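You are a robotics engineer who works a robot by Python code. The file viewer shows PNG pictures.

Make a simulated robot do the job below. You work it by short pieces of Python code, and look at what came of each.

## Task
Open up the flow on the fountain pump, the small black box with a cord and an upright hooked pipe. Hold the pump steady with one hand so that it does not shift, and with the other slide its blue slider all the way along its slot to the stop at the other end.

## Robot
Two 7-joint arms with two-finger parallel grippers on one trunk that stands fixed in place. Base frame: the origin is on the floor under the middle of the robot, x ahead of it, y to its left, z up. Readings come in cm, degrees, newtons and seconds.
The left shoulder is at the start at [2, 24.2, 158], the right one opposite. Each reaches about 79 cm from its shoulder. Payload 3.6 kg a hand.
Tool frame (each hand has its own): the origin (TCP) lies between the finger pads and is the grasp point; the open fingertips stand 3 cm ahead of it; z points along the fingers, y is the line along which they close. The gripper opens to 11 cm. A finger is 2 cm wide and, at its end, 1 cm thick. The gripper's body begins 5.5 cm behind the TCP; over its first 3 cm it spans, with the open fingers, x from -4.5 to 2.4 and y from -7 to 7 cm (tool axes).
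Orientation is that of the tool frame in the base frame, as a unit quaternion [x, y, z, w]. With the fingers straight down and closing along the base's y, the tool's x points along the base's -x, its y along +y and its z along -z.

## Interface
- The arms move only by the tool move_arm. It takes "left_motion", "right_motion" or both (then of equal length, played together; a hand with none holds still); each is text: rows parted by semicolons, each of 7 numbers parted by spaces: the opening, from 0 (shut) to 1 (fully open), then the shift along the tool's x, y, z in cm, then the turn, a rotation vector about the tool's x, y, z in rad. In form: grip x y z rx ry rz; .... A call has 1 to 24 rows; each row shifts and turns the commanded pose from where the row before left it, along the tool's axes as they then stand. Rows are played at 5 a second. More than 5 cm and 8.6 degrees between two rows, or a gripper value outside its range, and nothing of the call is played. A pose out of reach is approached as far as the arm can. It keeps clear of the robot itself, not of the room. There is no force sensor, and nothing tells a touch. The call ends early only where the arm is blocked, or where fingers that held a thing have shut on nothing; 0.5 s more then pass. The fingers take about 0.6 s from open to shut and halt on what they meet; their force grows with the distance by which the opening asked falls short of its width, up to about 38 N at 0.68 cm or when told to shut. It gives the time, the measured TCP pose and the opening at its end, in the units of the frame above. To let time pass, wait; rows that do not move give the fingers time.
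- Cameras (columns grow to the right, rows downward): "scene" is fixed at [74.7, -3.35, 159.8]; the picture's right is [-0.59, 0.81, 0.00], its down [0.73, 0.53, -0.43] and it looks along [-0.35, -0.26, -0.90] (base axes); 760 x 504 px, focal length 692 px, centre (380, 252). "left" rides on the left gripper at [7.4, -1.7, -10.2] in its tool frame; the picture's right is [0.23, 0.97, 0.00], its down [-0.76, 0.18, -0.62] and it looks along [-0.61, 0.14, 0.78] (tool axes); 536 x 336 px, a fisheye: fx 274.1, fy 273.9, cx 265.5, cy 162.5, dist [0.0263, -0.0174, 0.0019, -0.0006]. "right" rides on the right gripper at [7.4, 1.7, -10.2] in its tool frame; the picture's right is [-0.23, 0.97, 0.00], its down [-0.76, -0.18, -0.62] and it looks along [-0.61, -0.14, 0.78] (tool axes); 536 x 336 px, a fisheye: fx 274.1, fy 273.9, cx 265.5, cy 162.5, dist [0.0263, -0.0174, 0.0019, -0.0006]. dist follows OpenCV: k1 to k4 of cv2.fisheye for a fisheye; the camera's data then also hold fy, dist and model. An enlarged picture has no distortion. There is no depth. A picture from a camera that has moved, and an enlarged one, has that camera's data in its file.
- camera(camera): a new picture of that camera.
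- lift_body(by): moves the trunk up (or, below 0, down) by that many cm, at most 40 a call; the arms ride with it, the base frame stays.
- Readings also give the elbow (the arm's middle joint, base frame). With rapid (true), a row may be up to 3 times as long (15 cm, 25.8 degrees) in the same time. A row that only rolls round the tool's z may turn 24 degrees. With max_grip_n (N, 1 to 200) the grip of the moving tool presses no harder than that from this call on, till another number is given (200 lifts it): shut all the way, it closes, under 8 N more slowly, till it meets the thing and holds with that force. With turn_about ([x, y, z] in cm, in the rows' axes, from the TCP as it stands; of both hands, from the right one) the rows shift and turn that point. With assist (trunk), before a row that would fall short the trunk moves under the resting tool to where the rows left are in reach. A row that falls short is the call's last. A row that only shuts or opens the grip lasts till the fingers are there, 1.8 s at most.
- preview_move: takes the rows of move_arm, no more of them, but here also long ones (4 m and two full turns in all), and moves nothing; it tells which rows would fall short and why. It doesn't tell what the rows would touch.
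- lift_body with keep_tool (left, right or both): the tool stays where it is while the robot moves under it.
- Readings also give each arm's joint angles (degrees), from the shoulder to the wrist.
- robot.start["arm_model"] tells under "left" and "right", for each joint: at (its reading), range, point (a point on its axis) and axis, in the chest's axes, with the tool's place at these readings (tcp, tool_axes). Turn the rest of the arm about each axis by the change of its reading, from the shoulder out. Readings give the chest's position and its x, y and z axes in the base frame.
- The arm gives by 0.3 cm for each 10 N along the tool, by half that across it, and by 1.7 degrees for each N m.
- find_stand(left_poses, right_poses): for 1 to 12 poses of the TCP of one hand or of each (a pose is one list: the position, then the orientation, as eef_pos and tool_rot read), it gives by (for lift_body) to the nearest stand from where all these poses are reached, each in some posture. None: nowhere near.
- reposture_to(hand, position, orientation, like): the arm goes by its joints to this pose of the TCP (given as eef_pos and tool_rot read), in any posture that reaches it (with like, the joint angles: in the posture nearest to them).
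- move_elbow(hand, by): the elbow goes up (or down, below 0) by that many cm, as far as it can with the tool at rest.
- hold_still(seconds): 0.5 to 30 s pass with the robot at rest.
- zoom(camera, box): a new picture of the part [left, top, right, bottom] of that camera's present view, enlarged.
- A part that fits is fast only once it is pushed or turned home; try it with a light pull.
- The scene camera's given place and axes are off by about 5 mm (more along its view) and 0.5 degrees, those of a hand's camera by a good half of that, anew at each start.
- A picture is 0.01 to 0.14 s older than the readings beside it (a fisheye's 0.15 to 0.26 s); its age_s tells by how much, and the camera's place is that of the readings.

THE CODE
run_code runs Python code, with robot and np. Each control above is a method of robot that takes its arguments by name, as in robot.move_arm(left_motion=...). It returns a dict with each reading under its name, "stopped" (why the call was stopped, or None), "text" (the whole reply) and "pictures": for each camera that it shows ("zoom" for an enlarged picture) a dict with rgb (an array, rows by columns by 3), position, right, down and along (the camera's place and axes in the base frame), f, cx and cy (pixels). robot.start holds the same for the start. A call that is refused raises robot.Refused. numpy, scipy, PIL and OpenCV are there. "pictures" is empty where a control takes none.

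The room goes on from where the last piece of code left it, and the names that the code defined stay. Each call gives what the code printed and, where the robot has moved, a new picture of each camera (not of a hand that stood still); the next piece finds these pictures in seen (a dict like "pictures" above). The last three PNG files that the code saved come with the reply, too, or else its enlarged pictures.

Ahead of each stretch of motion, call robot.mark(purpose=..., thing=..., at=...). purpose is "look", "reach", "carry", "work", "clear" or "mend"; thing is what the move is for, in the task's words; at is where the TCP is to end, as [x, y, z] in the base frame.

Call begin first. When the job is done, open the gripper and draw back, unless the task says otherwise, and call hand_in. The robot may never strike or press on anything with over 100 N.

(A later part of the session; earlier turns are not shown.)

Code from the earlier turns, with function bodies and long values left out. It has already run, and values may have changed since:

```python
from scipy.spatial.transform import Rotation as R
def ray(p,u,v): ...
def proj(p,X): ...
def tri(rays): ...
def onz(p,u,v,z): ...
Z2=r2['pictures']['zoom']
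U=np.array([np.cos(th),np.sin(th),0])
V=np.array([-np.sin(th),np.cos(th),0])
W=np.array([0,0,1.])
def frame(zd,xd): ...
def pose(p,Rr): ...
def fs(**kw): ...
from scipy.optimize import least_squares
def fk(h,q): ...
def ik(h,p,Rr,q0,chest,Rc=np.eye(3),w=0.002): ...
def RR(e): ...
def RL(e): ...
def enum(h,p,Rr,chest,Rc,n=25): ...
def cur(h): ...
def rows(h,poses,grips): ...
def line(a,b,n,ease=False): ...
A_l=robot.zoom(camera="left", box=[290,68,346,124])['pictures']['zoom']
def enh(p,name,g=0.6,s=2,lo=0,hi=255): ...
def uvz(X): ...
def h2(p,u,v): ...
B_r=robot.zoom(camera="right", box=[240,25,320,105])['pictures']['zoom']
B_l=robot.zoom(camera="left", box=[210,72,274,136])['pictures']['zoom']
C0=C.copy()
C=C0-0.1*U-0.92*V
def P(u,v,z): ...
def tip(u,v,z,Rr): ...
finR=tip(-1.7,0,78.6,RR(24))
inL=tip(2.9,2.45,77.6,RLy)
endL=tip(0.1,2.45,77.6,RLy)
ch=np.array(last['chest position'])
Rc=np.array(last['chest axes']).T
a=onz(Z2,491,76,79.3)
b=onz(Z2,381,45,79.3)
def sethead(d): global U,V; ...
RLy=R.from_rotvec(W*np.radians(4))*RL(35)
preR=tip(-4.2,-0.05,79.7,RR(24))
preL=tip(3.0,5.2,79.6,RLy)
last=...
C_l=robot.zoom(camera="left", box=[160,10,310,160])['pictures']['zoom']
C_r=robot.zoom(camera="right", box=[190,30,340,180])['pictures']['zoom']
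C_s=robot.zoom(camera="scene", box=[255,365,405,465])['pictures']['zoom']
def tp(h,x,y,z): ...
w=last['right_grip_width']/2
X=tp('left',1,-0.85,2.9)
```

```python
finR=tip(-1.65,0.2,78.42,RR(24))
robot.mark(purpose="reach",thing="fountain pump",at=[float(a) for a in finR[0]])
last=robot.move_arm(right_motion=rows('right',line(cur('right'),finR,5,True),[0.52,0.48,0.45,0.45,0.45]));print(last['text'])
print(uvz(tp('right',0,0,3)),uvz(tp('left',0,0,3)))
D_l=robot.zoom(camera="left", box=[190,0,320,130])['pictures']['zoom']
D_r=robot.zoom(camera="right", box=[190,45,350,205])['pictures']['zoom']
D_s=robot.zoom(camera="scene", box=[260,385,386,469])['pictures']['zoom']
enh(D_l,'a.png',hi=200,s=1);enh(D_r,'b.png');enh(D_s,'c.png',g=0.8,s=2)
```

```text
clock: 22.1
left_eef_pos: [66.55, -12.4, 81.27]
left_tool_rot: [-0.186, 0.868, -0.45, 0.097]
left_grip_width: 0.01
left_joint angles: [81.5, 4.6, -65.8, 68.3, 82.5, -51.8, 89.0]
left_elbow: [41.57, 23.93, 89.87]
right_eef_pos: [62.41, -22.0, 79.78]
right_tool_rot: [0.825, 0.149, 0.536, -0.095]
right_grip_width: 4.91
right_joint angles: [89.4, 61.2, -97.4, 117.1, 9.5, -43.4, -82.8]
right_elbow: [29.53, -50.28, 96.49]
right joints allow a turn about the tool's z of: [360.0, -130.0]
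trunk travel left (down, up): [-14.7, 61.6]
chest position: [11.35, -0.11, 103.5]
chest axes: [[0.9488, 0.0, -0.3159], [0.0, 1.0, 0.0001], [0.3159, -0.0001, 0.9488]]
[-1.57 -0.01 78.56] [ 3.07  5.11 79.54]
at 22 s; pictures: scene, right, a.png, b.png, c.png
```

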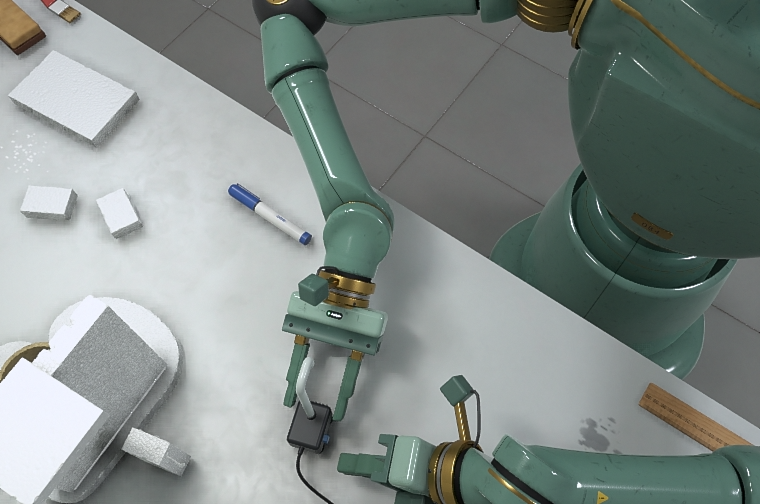

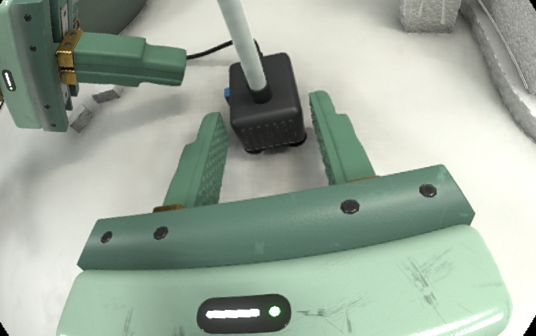

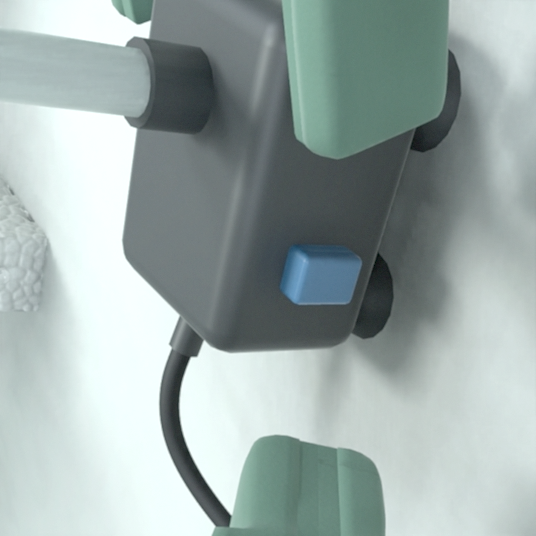

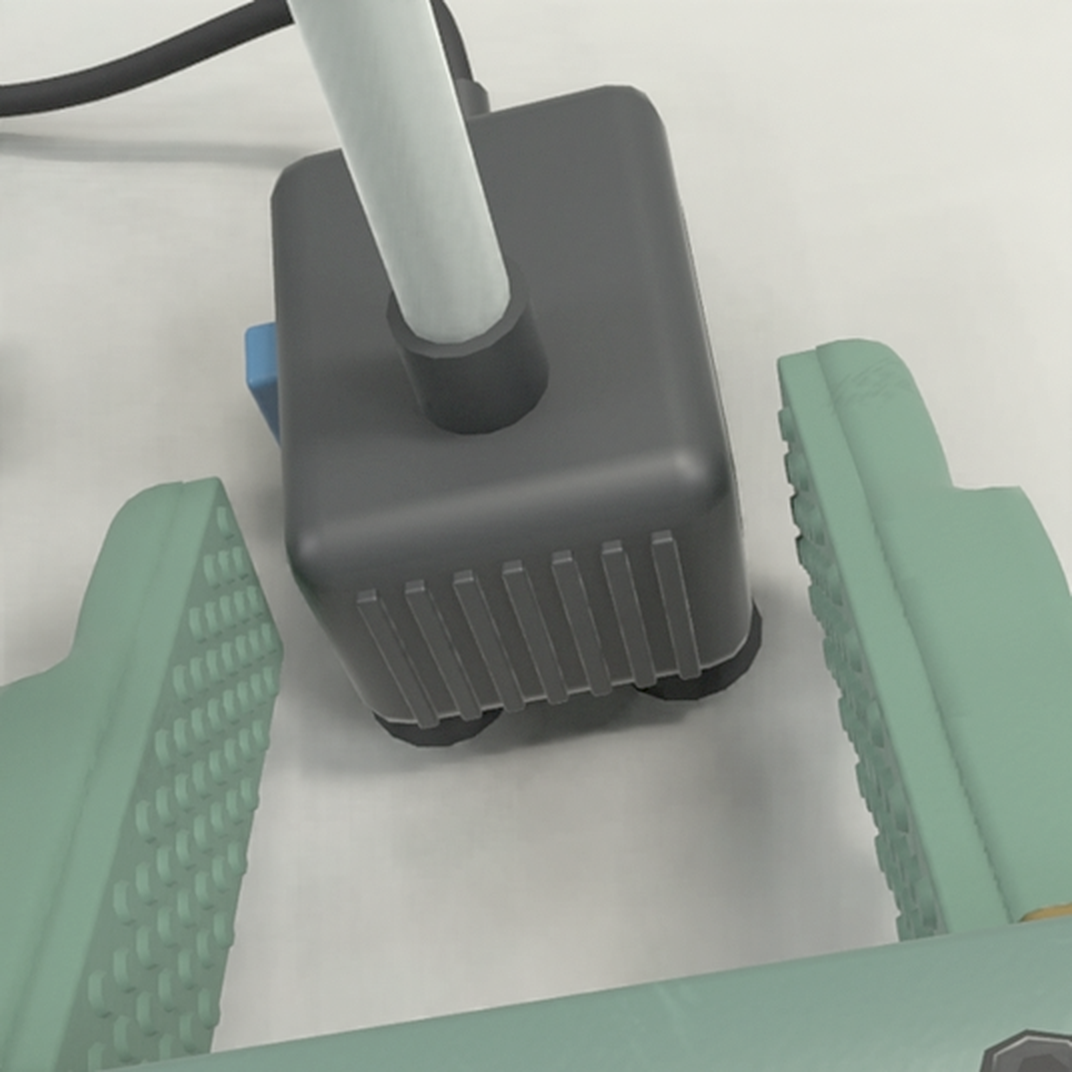

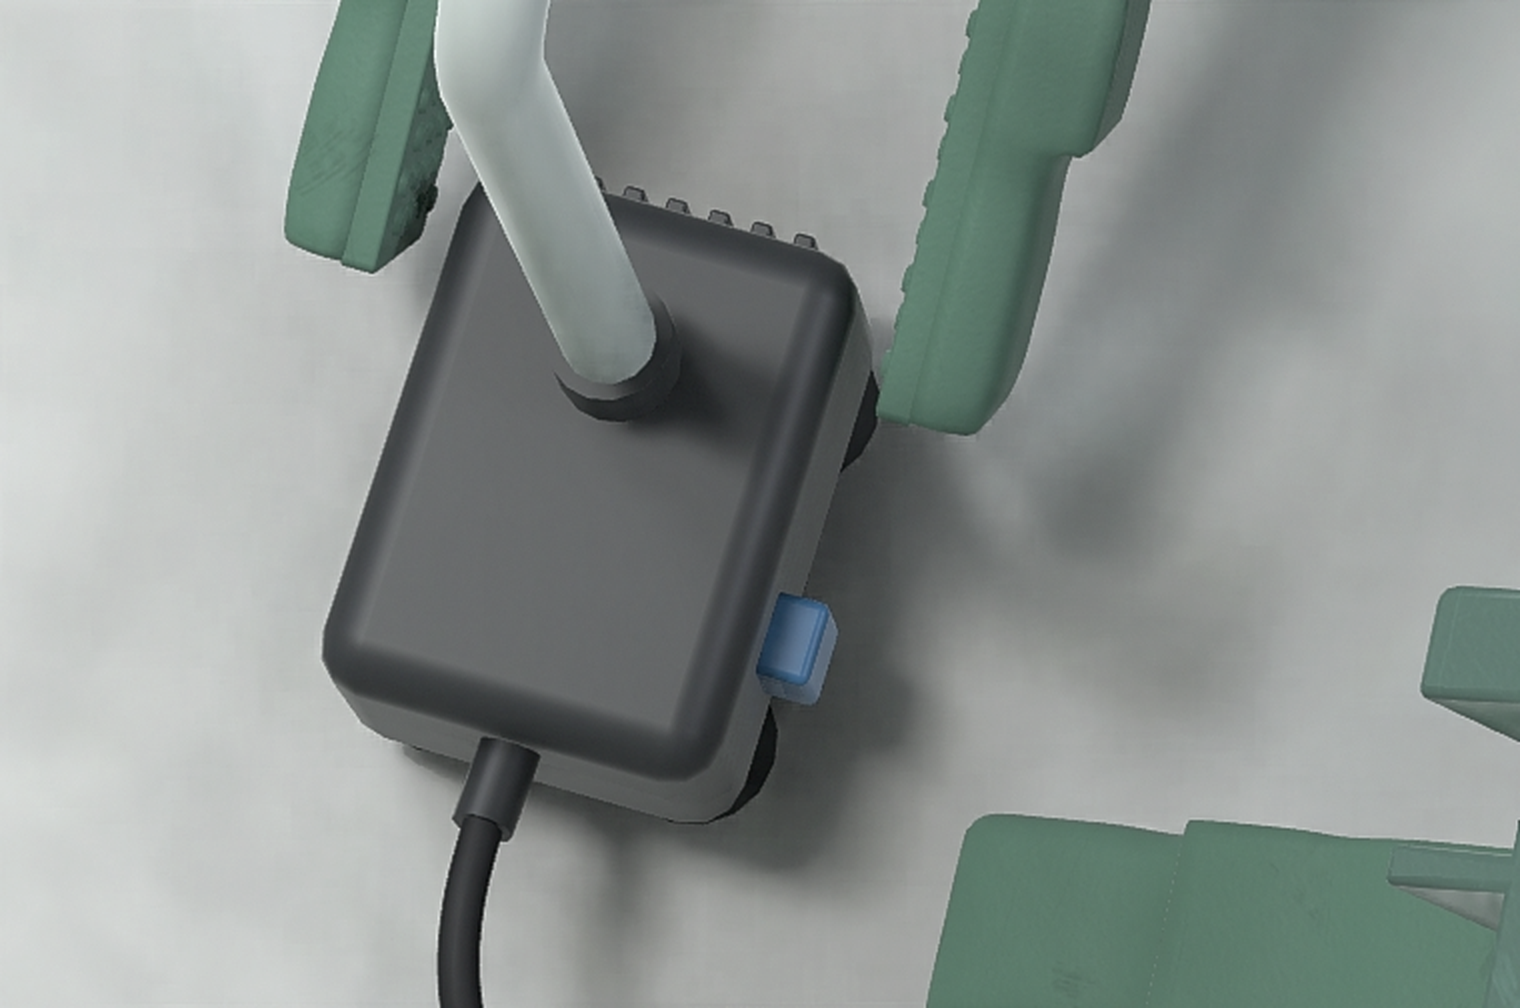

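```python
robot.mark(purpose="reach",thing="fountain pump",at=[float(a) for a in finR[0]])
last=robot.move_arm(right_motion="0 0 0 0 0 0 0",max_grip_n=30);print(last['text'])
print(uvz(tp('right',0,0,3)),uvz(tp('left',0,0,3)))
def shots():
    l=robot.zoom(camera="left", box=[190,0,320,130])['pictures']['zoom']
    r=robot.zoom(camera="right", box=[140,30,320,170])['pictures']['zoom']
    s=robot.zoom(camera="scene", box=[260,385,386,469])['pictures']['zoom']
    enh(l,'a.png',hi=200);enh(r,'b.png');enh(s,'c.png',g=0.8);return l,r,s
E_l,E_r,E_s=shots()
```

```text
clock: 23.0
left_eef_pos: [66.55, -12.39, 81.26]
left_tool_rot: [-0.186, 0.868, -0.45, 0.097]
left_grip_width: 0.01
left_joint angles: [81.5, 4.6, -65.8, 68.2, 82.5, -51.8, 88.9]
left_elbow: [41.57, 23.93, 89.87]
right_eef_pos: [62.43, -21.95, 79.8]
right_tool_rot: [0.825, 0.149, 0.536, -0.095]
right_grip_width: 3.91
right_joint angles: [89.4, 61.2, -97.3, 117.1, 9.5, -43.5, -82.7]
right_elbow: [30.07, -50.18, 96.7]
right joints allow a turn about the tool's z of: [360.0, -130.0]
trunk travel left (down, up): [-14.7, 61.6]
chest position: [11.35, -0.1, 103.5]
chest axes: [[0.9488, 0.0001, -0.3159], [0.0, 1.0, 0.0001], [0.3159, -0.0001, 0.9488]]
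[-1.53  0.03 78.58] [ 3.08  5.12 79.53]
at 23 s; pictures: scene, right, a.png, b.png, c.png
```

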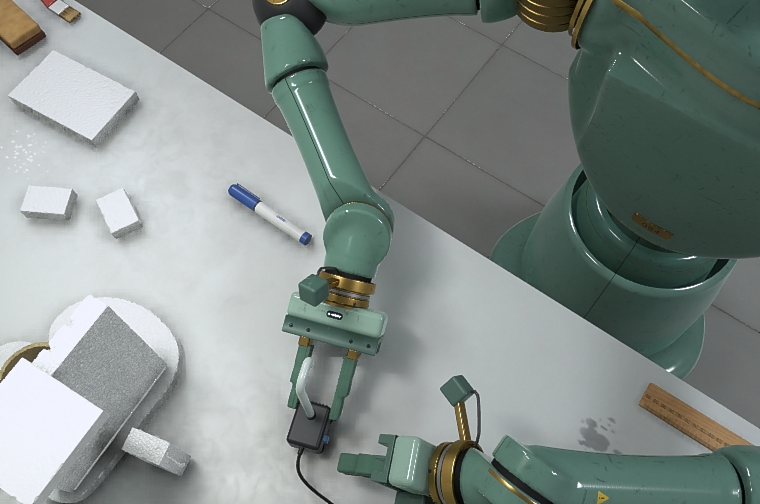

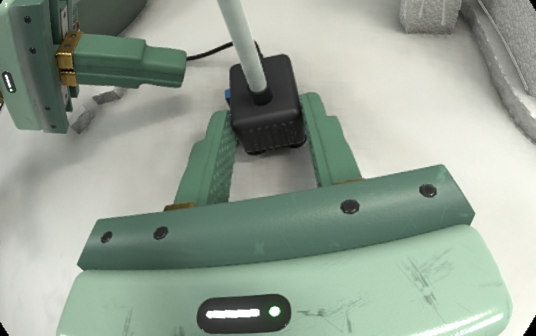

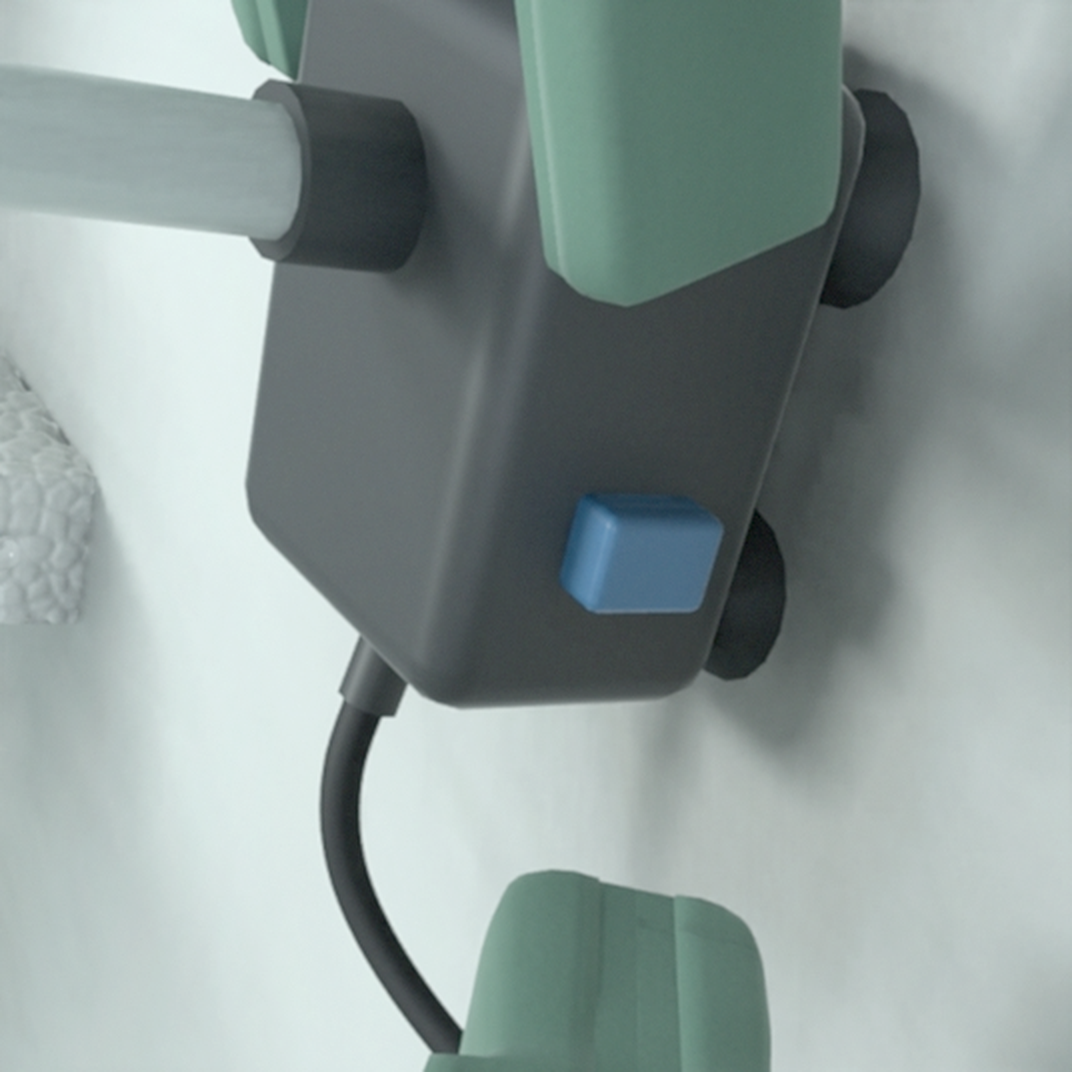

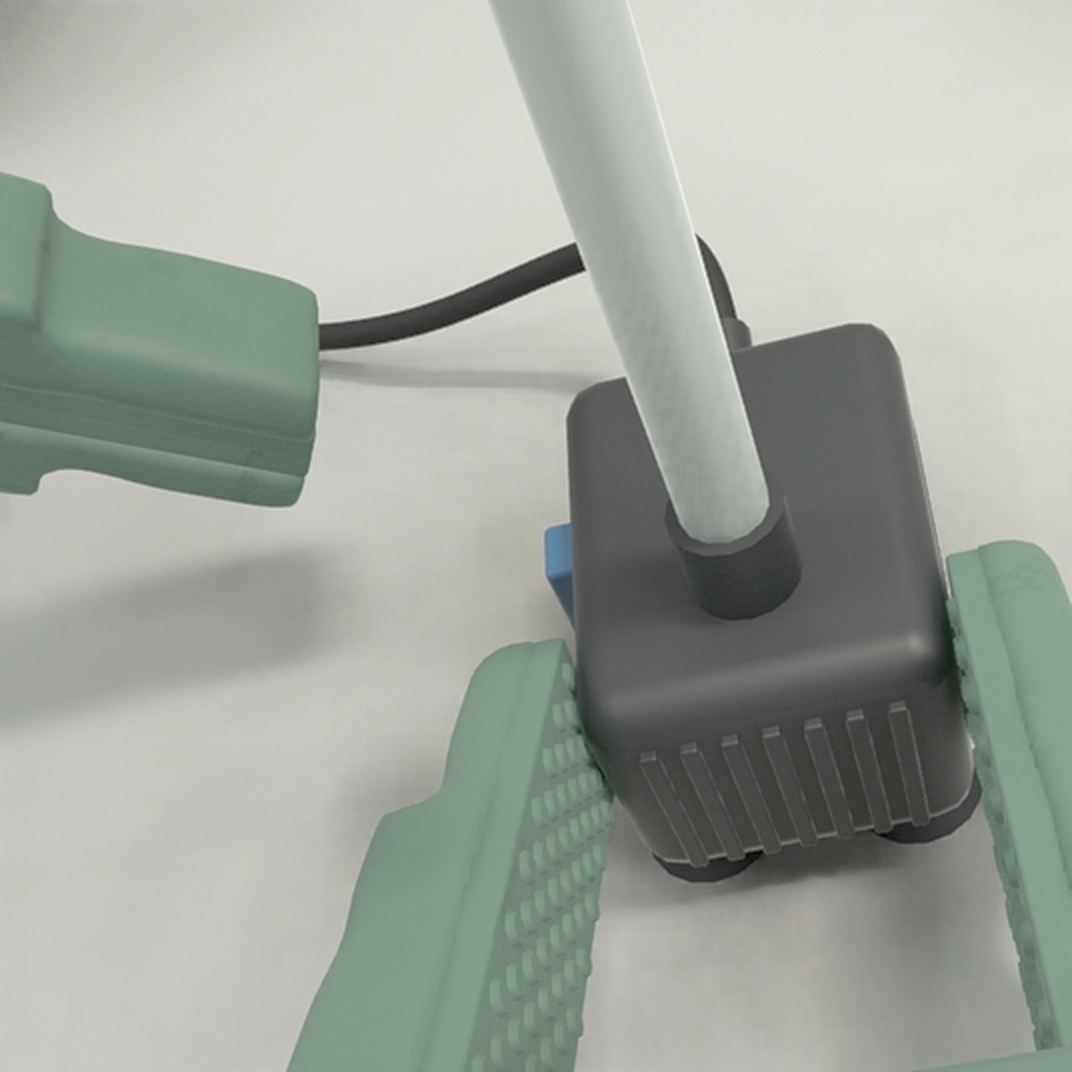

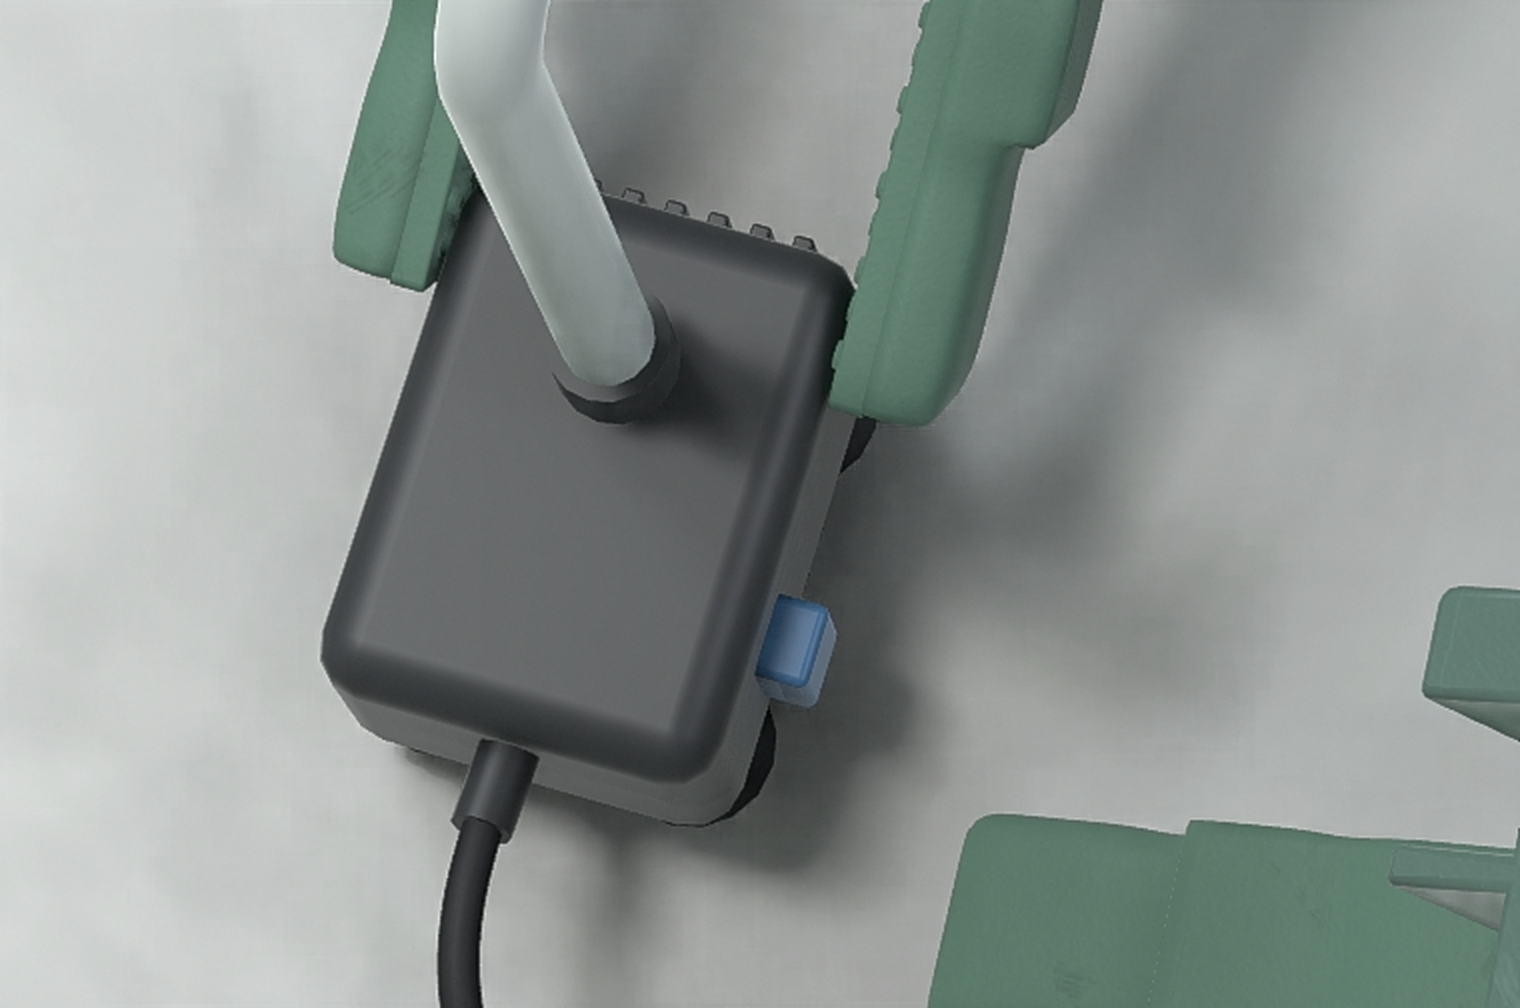

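```python
T={}
for k,a,b in (('padU',(601,879),(316,437)),('padL',(675,895),(308,476)),('sl-',(614,521),(546,577)),('sl+',(592,613),(545,527))):
    X,e=tri([h2(E_l,*a),h2(E_r,*b)]);T[k]=uvz(X);print(k,uvz(X),e)
print('kin',uvz(tp('left',1,-.3,3)),uvz(tp('left',1,.3,3)))
def onv(p,u,v,vv):
    o,d=h2(p,u,v);t=(vv-(o-C)@V)/(d@V);return uvz(o+t*d)
print('slider outer face',[onv(E_l,*a,T['sl-'][1]) for a in ((614,521),(592,613),(698,612),(725,522))])
for k,uv,zz in (('finger edge',(966,835),79.95),('finger edge2',(929,1000),79.95),('finger lead',(1020,815),80.2),('wall',(778,598),78.6),('wall2',(757,675),78.6),('outer',(818,645),78.55),('sl+face',(780,681),78.6),('Rpad',(829,403),79.45)):
    print(k,uvz(onz(E_s,uv[0]/2,uv[1]/2,zz)))
# fingertip profile in tool frame
p,Rr=cur('left')
for uv in ((462,1040),(480,960),(500,900),(512,880),(530,872),(560,870),(601,879),(640,888),(675,895),(720,903),(748,925),(764,965),(770,1050)):
    o,d=h2(E_l,*uv);o=Rr.inv().apply(o-p);d=Rr.inv().apply(d);print(uv,o+d*(0.85-o[0])/d[0])
```

```text
padU [ 2.4   4.74 79.7 ] [0.05, 0.05]
padL [ 2.37  5.09 79.22] [0.04, 0.04]
sl- [ 0.64  2.39 78.54] [0.04, 0.04]
sl+ [ 1.42  2.39 78.51] [0.04, 0.04]
kin [ 2.09  4.88 79.78] [ 2.07  5.22 79.29]
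slider outer face [array([ 0.61,  2.39, 78.5 ]), array([ 1.4 ,  2.39, 78.48]), array([ 1.4 ,  2.39, 77.33]), array([ 0.6 ,  2.39, 77.33])]
finger edge [ 2.3   5.3  79.95]
finger edge2 [ 3.81  5.41 79.95]
finger lead [ 2.02  5.75 80.2 ]
wall [ 0.49  2.76 78.6 ]
wall2 [ 1.23  2.79 78.6 ]
outer [ 0.8   3.26 78.55]
sl+face [ 1.23  3.02 78.6 ]
Rpad [-1.27  2.77 79.45]
(462, 1040) [ 0.85 -1.21  0.25]
(480, 960) [ 0.85 -1.15  1.33]
(500, 900) [ 0.85 -1.06  2.26]
(512, 880) [ 0.85 -0.99  2.62]
(530, 872) [ 0.85 -0.86  2.81]
(560, 870) [ 0.85 -0.63  2.95]
(601, 879) [ 0.85 -0.32  2.95]
(640, 888) [ 0.85 -0.01  2.93]
(675, 895) [0.85 0.26 2.94]
(720, 903) [0.85 0.62 2.97]
(748, 925) [0.85 0.83 2.7 ]
(764, 965) [0.85 0.92 2.11]
(770, 1050) [0.85 0.89 0.91]
at 23 s; pictures: none, as the robot has not moved
```

```python
p,Rr=cur('left');tg=(p-0.35*U-2.42*V-2.08*W,Rr)
robot.mark(purpose="reach",thing="blue slider",at=[float(a) for a in tg[0]])
last=robot.move_arm(left_motion=rows('left',line((p,Rr),tg,6,True),0));print(last['text'])
print(uvz(tp('right',0,0,3)),uvz(tp('left',0,0,3)))
F_l,F_r,F_s=shots()
```

```text
clock: 24.5
left_eef_pos: [66.99, -14.63, 79.16]
left_tool_rot: [-0.186, 0.868, -0.45, 0.096]
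left_grip_width: 0.01
left_joint angles: [80.7, -0.7, -65.8, 60.2, 82.2, -48.9, 83.9]
left_elbow: [41.36, 20.68, 89.32]
right_eef_pos: [62.17, -21.94, 79.71]
right_tool_rot: [0.825, 0.149, 0.537, -0.095]
right_grip_width: 3.91
right_joint angles: [89.3, 61.2, -97.3, 117.2, 9.4, -43.5, -82.7]
right_elbow: [29.68, -50.31, 96.71]
left joints allow a turn about the tool's z of: [250.0, -90.0]
trunk travel left (down, up): [-14.7, 61.6]
chest position: [11.34, -0.11, 103.5]
chest axes: [[0.9488, 0.0001, -0.3158], [0.0, 1.0, 0.0002], [0.3158, -0.0002, 0.9488]]
[-1.77  0.12 78.49] [ 2.71  2.86 77.43]
at 25 s; pictures: scene, left, a.png, b.png, c.png
```

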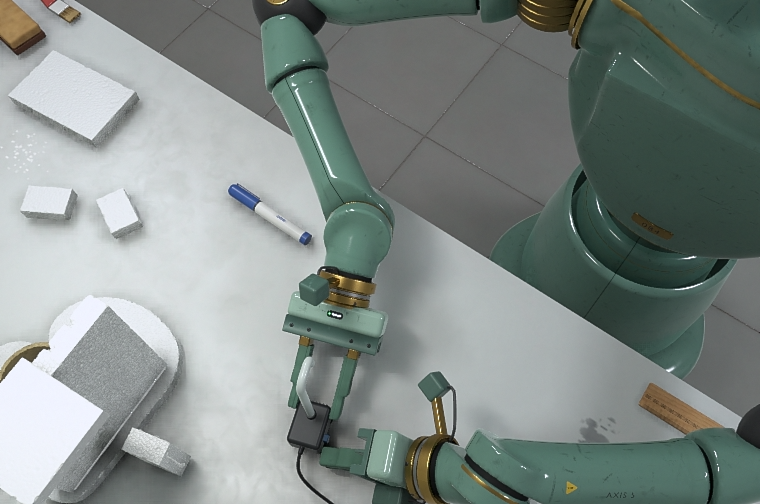

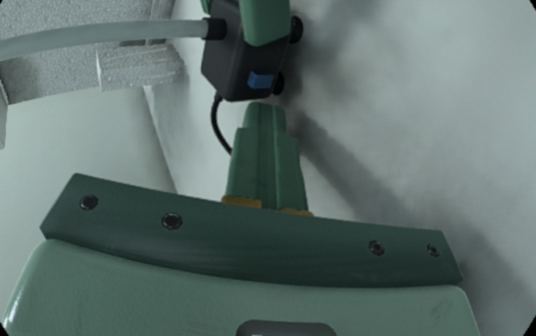

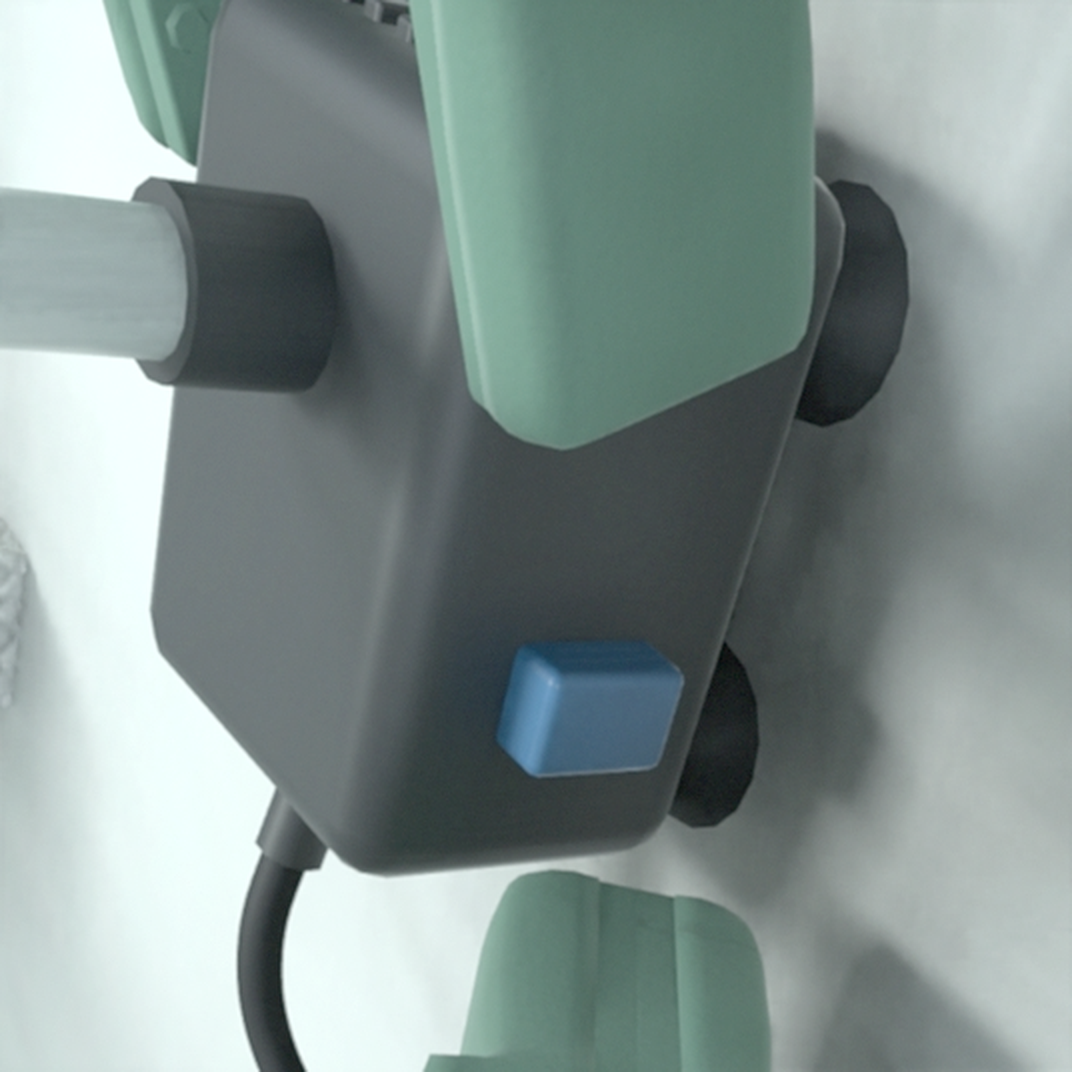

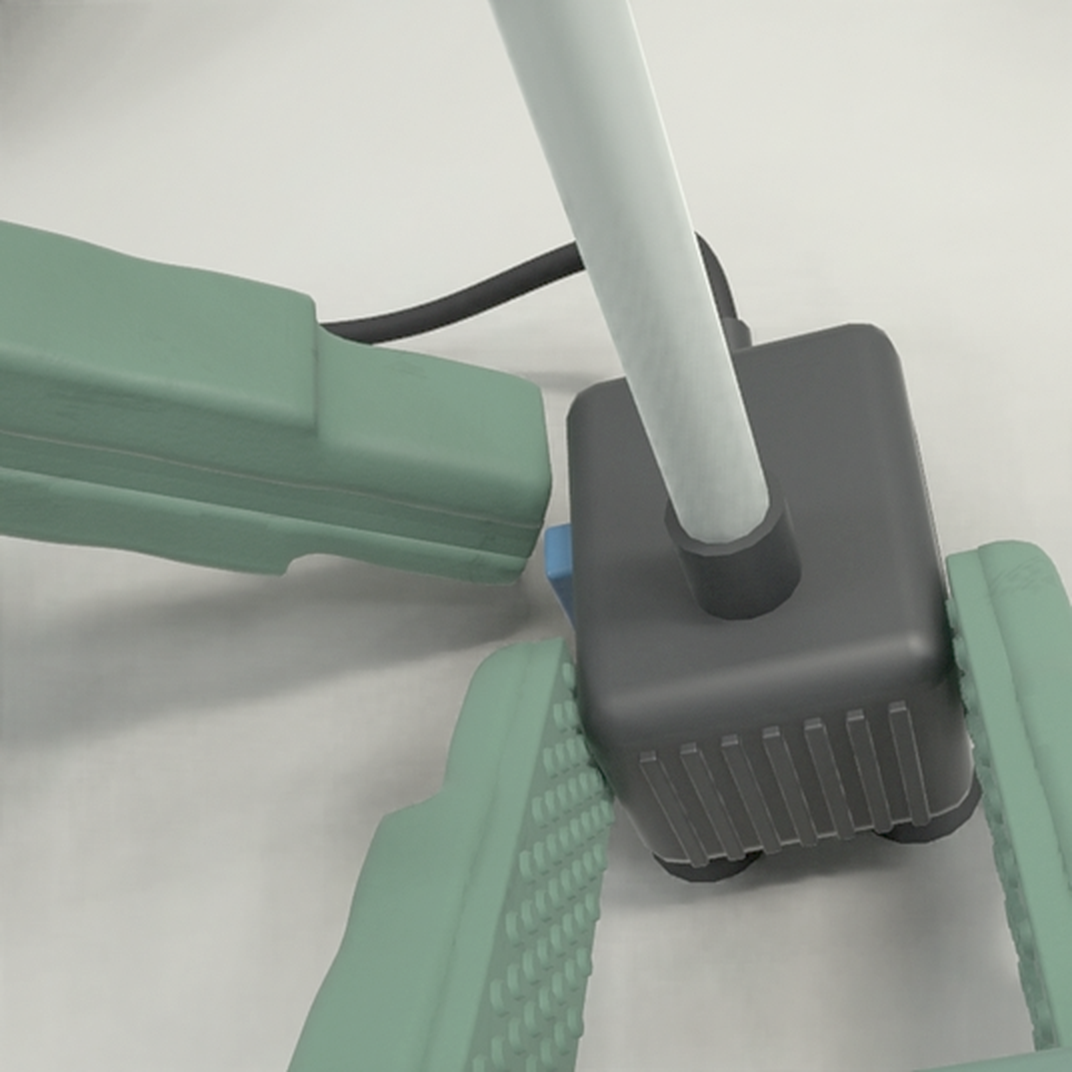

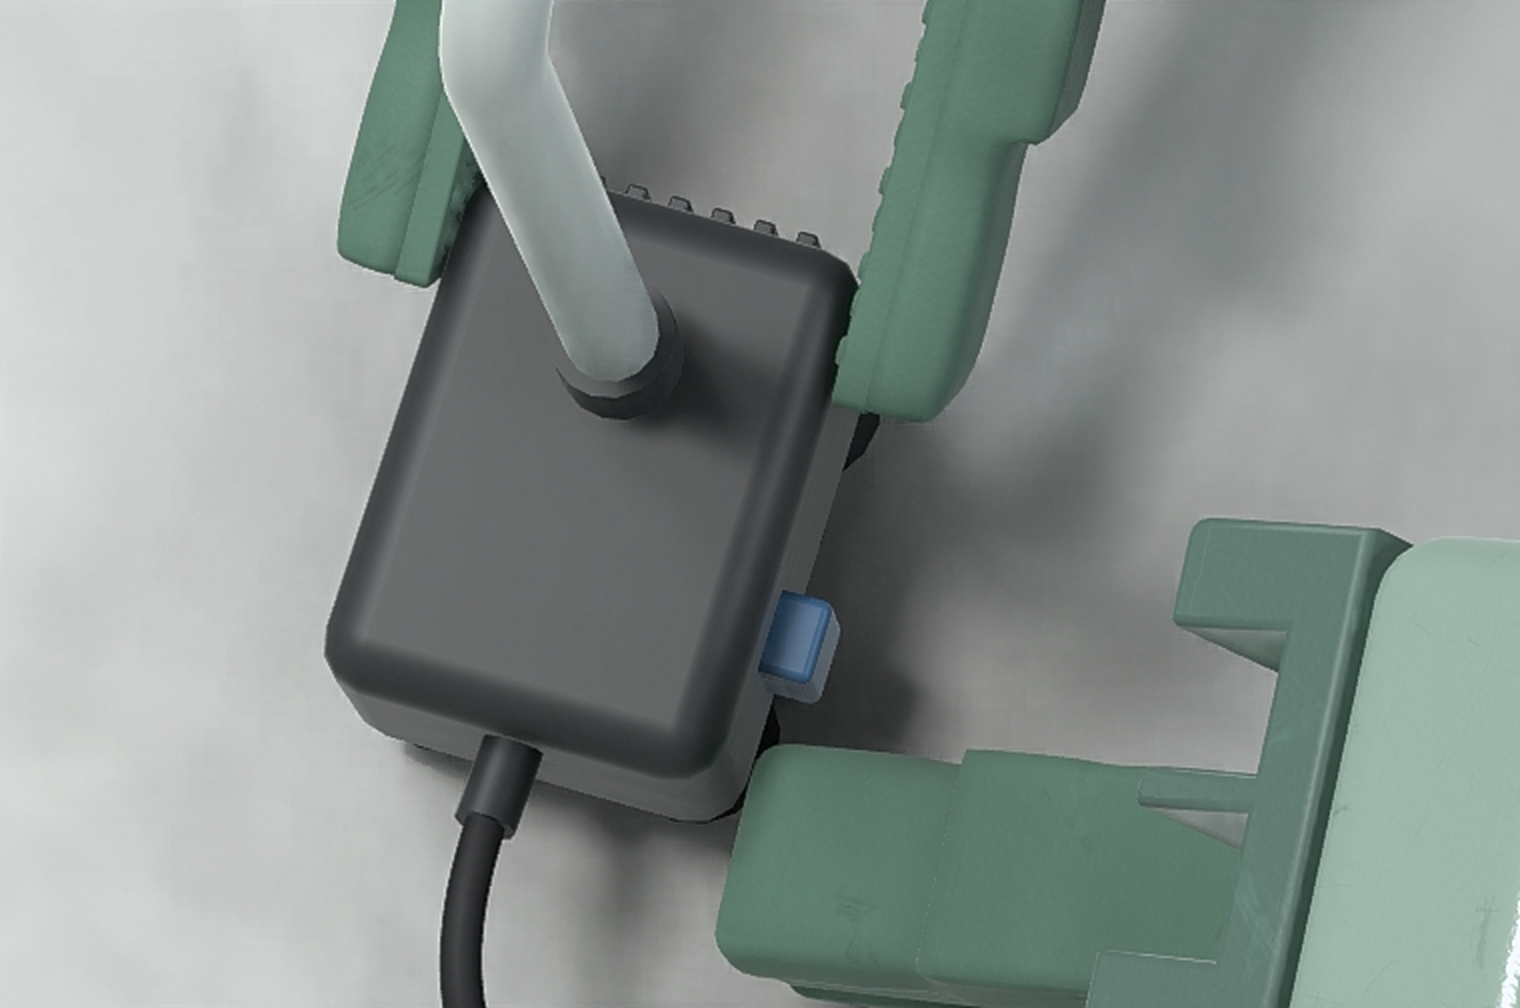

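```python
for k,uv,zz in (('finger edge',(749,780),78.05),('finger edge2',(718,925),78.05),('finger lead',(800,744),78.2),('wall',(783,592),78.6),('wall2',(760,671),78.6),('outer',(822,641),78.55),('sl+face',(784,677),78.6)):
    print(k,uvz(onz(F_s,uv[0]/2,uv[1]/2,zz)))
for k,a,b in (('padU',(601,879),(545,522)),('padL',(675,895),(532,556)),('sl-',(556,678),(546,577)),('sl+',(532,778),(545,527))):
    X,e=tri([h2(F_l,*a),h2(F_r,*b)]);print(k,uvz(X),e)
p,Rr=cur('left')
print(robot.preview_move(left_motion=rows('left',line((p,Rr),(p-2.8*U-0.06*V,Rr),14),0))['text'])
```

```text
finger edge [ 2.11  2.95 78.05]
finger edge2 [ 3.47  3.09 78.05]
finger lead [ 1.68  3.34 78.2 ]
wall [ 0.42  2.79 78.6 ]
wall2 [ 1.19  2.81 78.6 ]
outer [ 0.75  3.29 78.55]
sl+face [ 1.18  3.05 78.6 ]
padU [ 1.85  2.56 78.01] [0.13, 0.13]
padL [ 1.82  2.9  77.53] [0.13, 0.13]
sl- [ 0.3   2.33 78.73] [0.13, 0.13]
sl+ [ 1.07  2.33 78.71] [0.12, 0.12]
every row is in reach
at 25 s; pictures: scene
```

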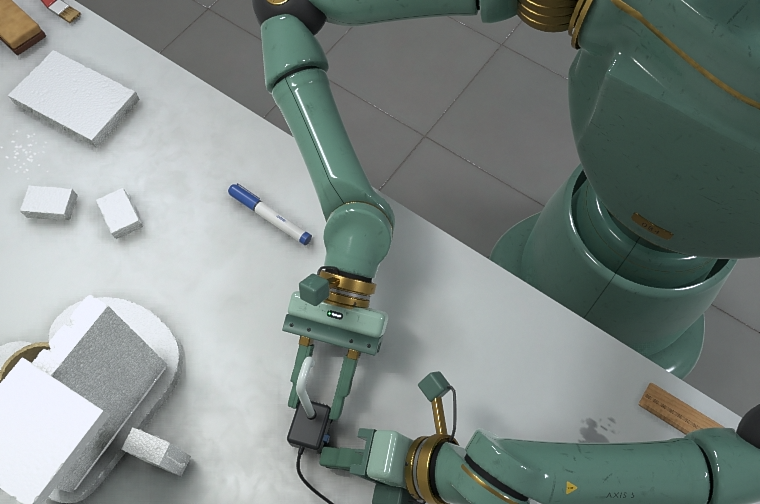

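```python
Xp=P(*T['padU']);Xs=P(*T['sl-']);Xf=onz(E_s,985/2,815/2,80.1)
def res(d):
    D=d[0]*U+d[1]*V+d[2]*W
    return np.r_[(proj(E_r,Xp+D)-proj(E_r,Xp))*2-(np.array([545,522])-[316,437]),
                 (proj(E_l,Xs-D)-proj(E_l,Xs))*2-(np.array([553,680])-[614,523]),
                 (proj(E_s,Xf+D)-proj(E_s,Xf))*2-(np.array([777-4,745+4])-[985,815])]
s=least_squares(res,[0,-2,-2]);print(s.x,s.fun)
# slider rays vs finger in the left camera: predicted path of the finger's corner along -U
Xc=Xp+cur('left')[1].apply([-0.15,-0.45,-0.05])
for du in (0,.4,.8,1.2): print(du,proj(E_l,Xc-du*U)*2)
G_s=robot.zoom(camera="scene", box=[305,425,355,475])['pictures']['zoom']
G_r=robot.zoom(camera="right", box=[195,60,255,120])['pictures']['zoom']
enh(G_s,'a.png',hi=160);enh(G_r,'b.png')
```

```text
[-0.21 -2.19 -1.91] [ 5.58 -0.04  4.49  9.33 10.25 13.76]
0 [534.42 890.88]
0.4 [546.72 845.82]
0.8 [559.47 799.1 ]
1.2 [572.69 750.64]
at 25 s; pictures: a.png, b.png
```

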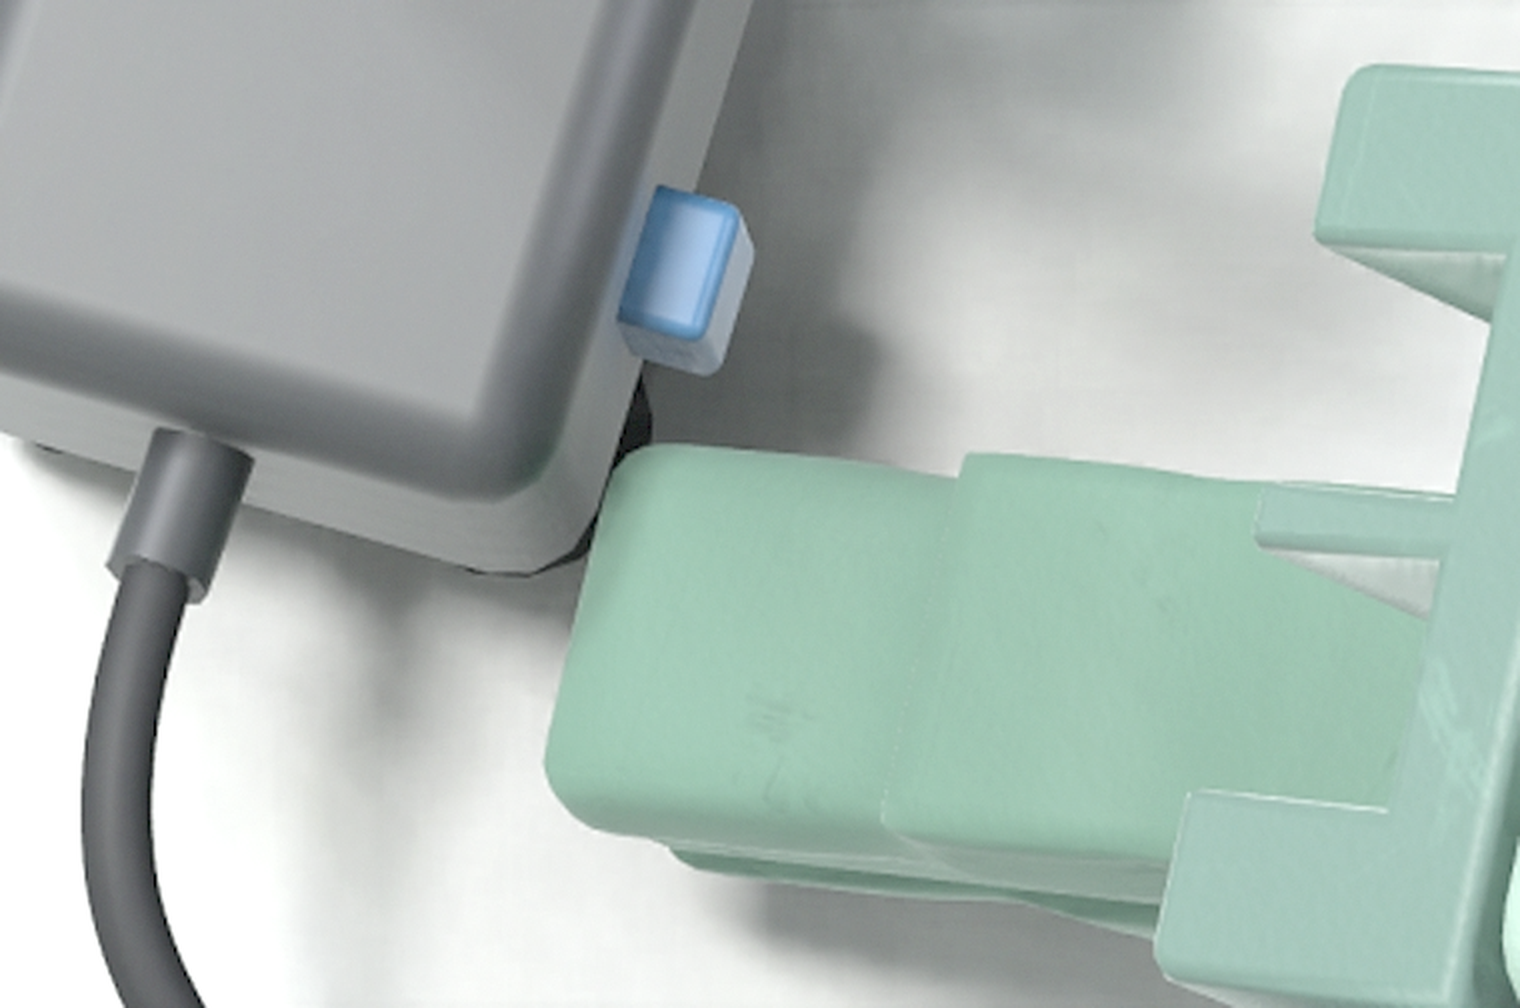

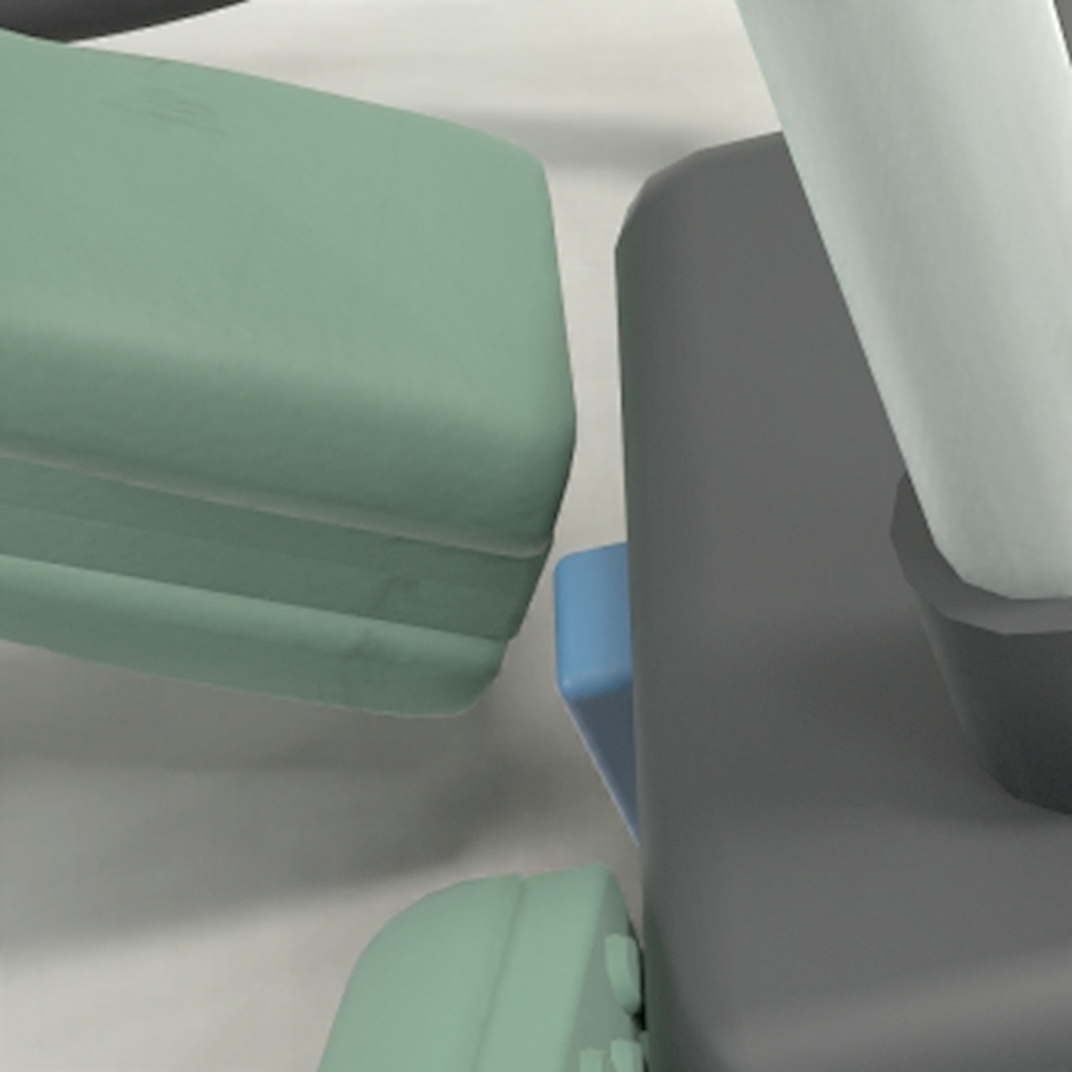

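```python
last=robot.hold_still(seconds=0.5)
print(uvz(tp('right',0,0,3)),uvz(tp('left',0,0,3)))
G_s=robot.zoom(camera="scene", box=[305,425,355,475])['pictures']['zoom']
G_r=robot.zoom(camera="right", box=[195,60,255,120])['pictures']['zoom']
G_l=robot.zoom(camera="left", box=[190,0,320,130])['pictures']['zoom']
enh(G_s,'a.png',hi=160);enh(G_r,'b.png');enh(G_l,'c.png',hi=200)
for g in (G_s,G_r,G_l): print(uvz(g['position']),g['f'],g['age_s'])
```

```text
[-1.77  0.12 78.49] [ 2.73  2.89 77.46]
[ 13.69  13.21 159.8 ] 6979.0 0.047
[-10.75  -1.62  90.71] 1999.5 0.196
[-5.22 12.15 86.59] 942.7 0.231
at 25 s; pictures: scene, a.png, b.png, c.png
```

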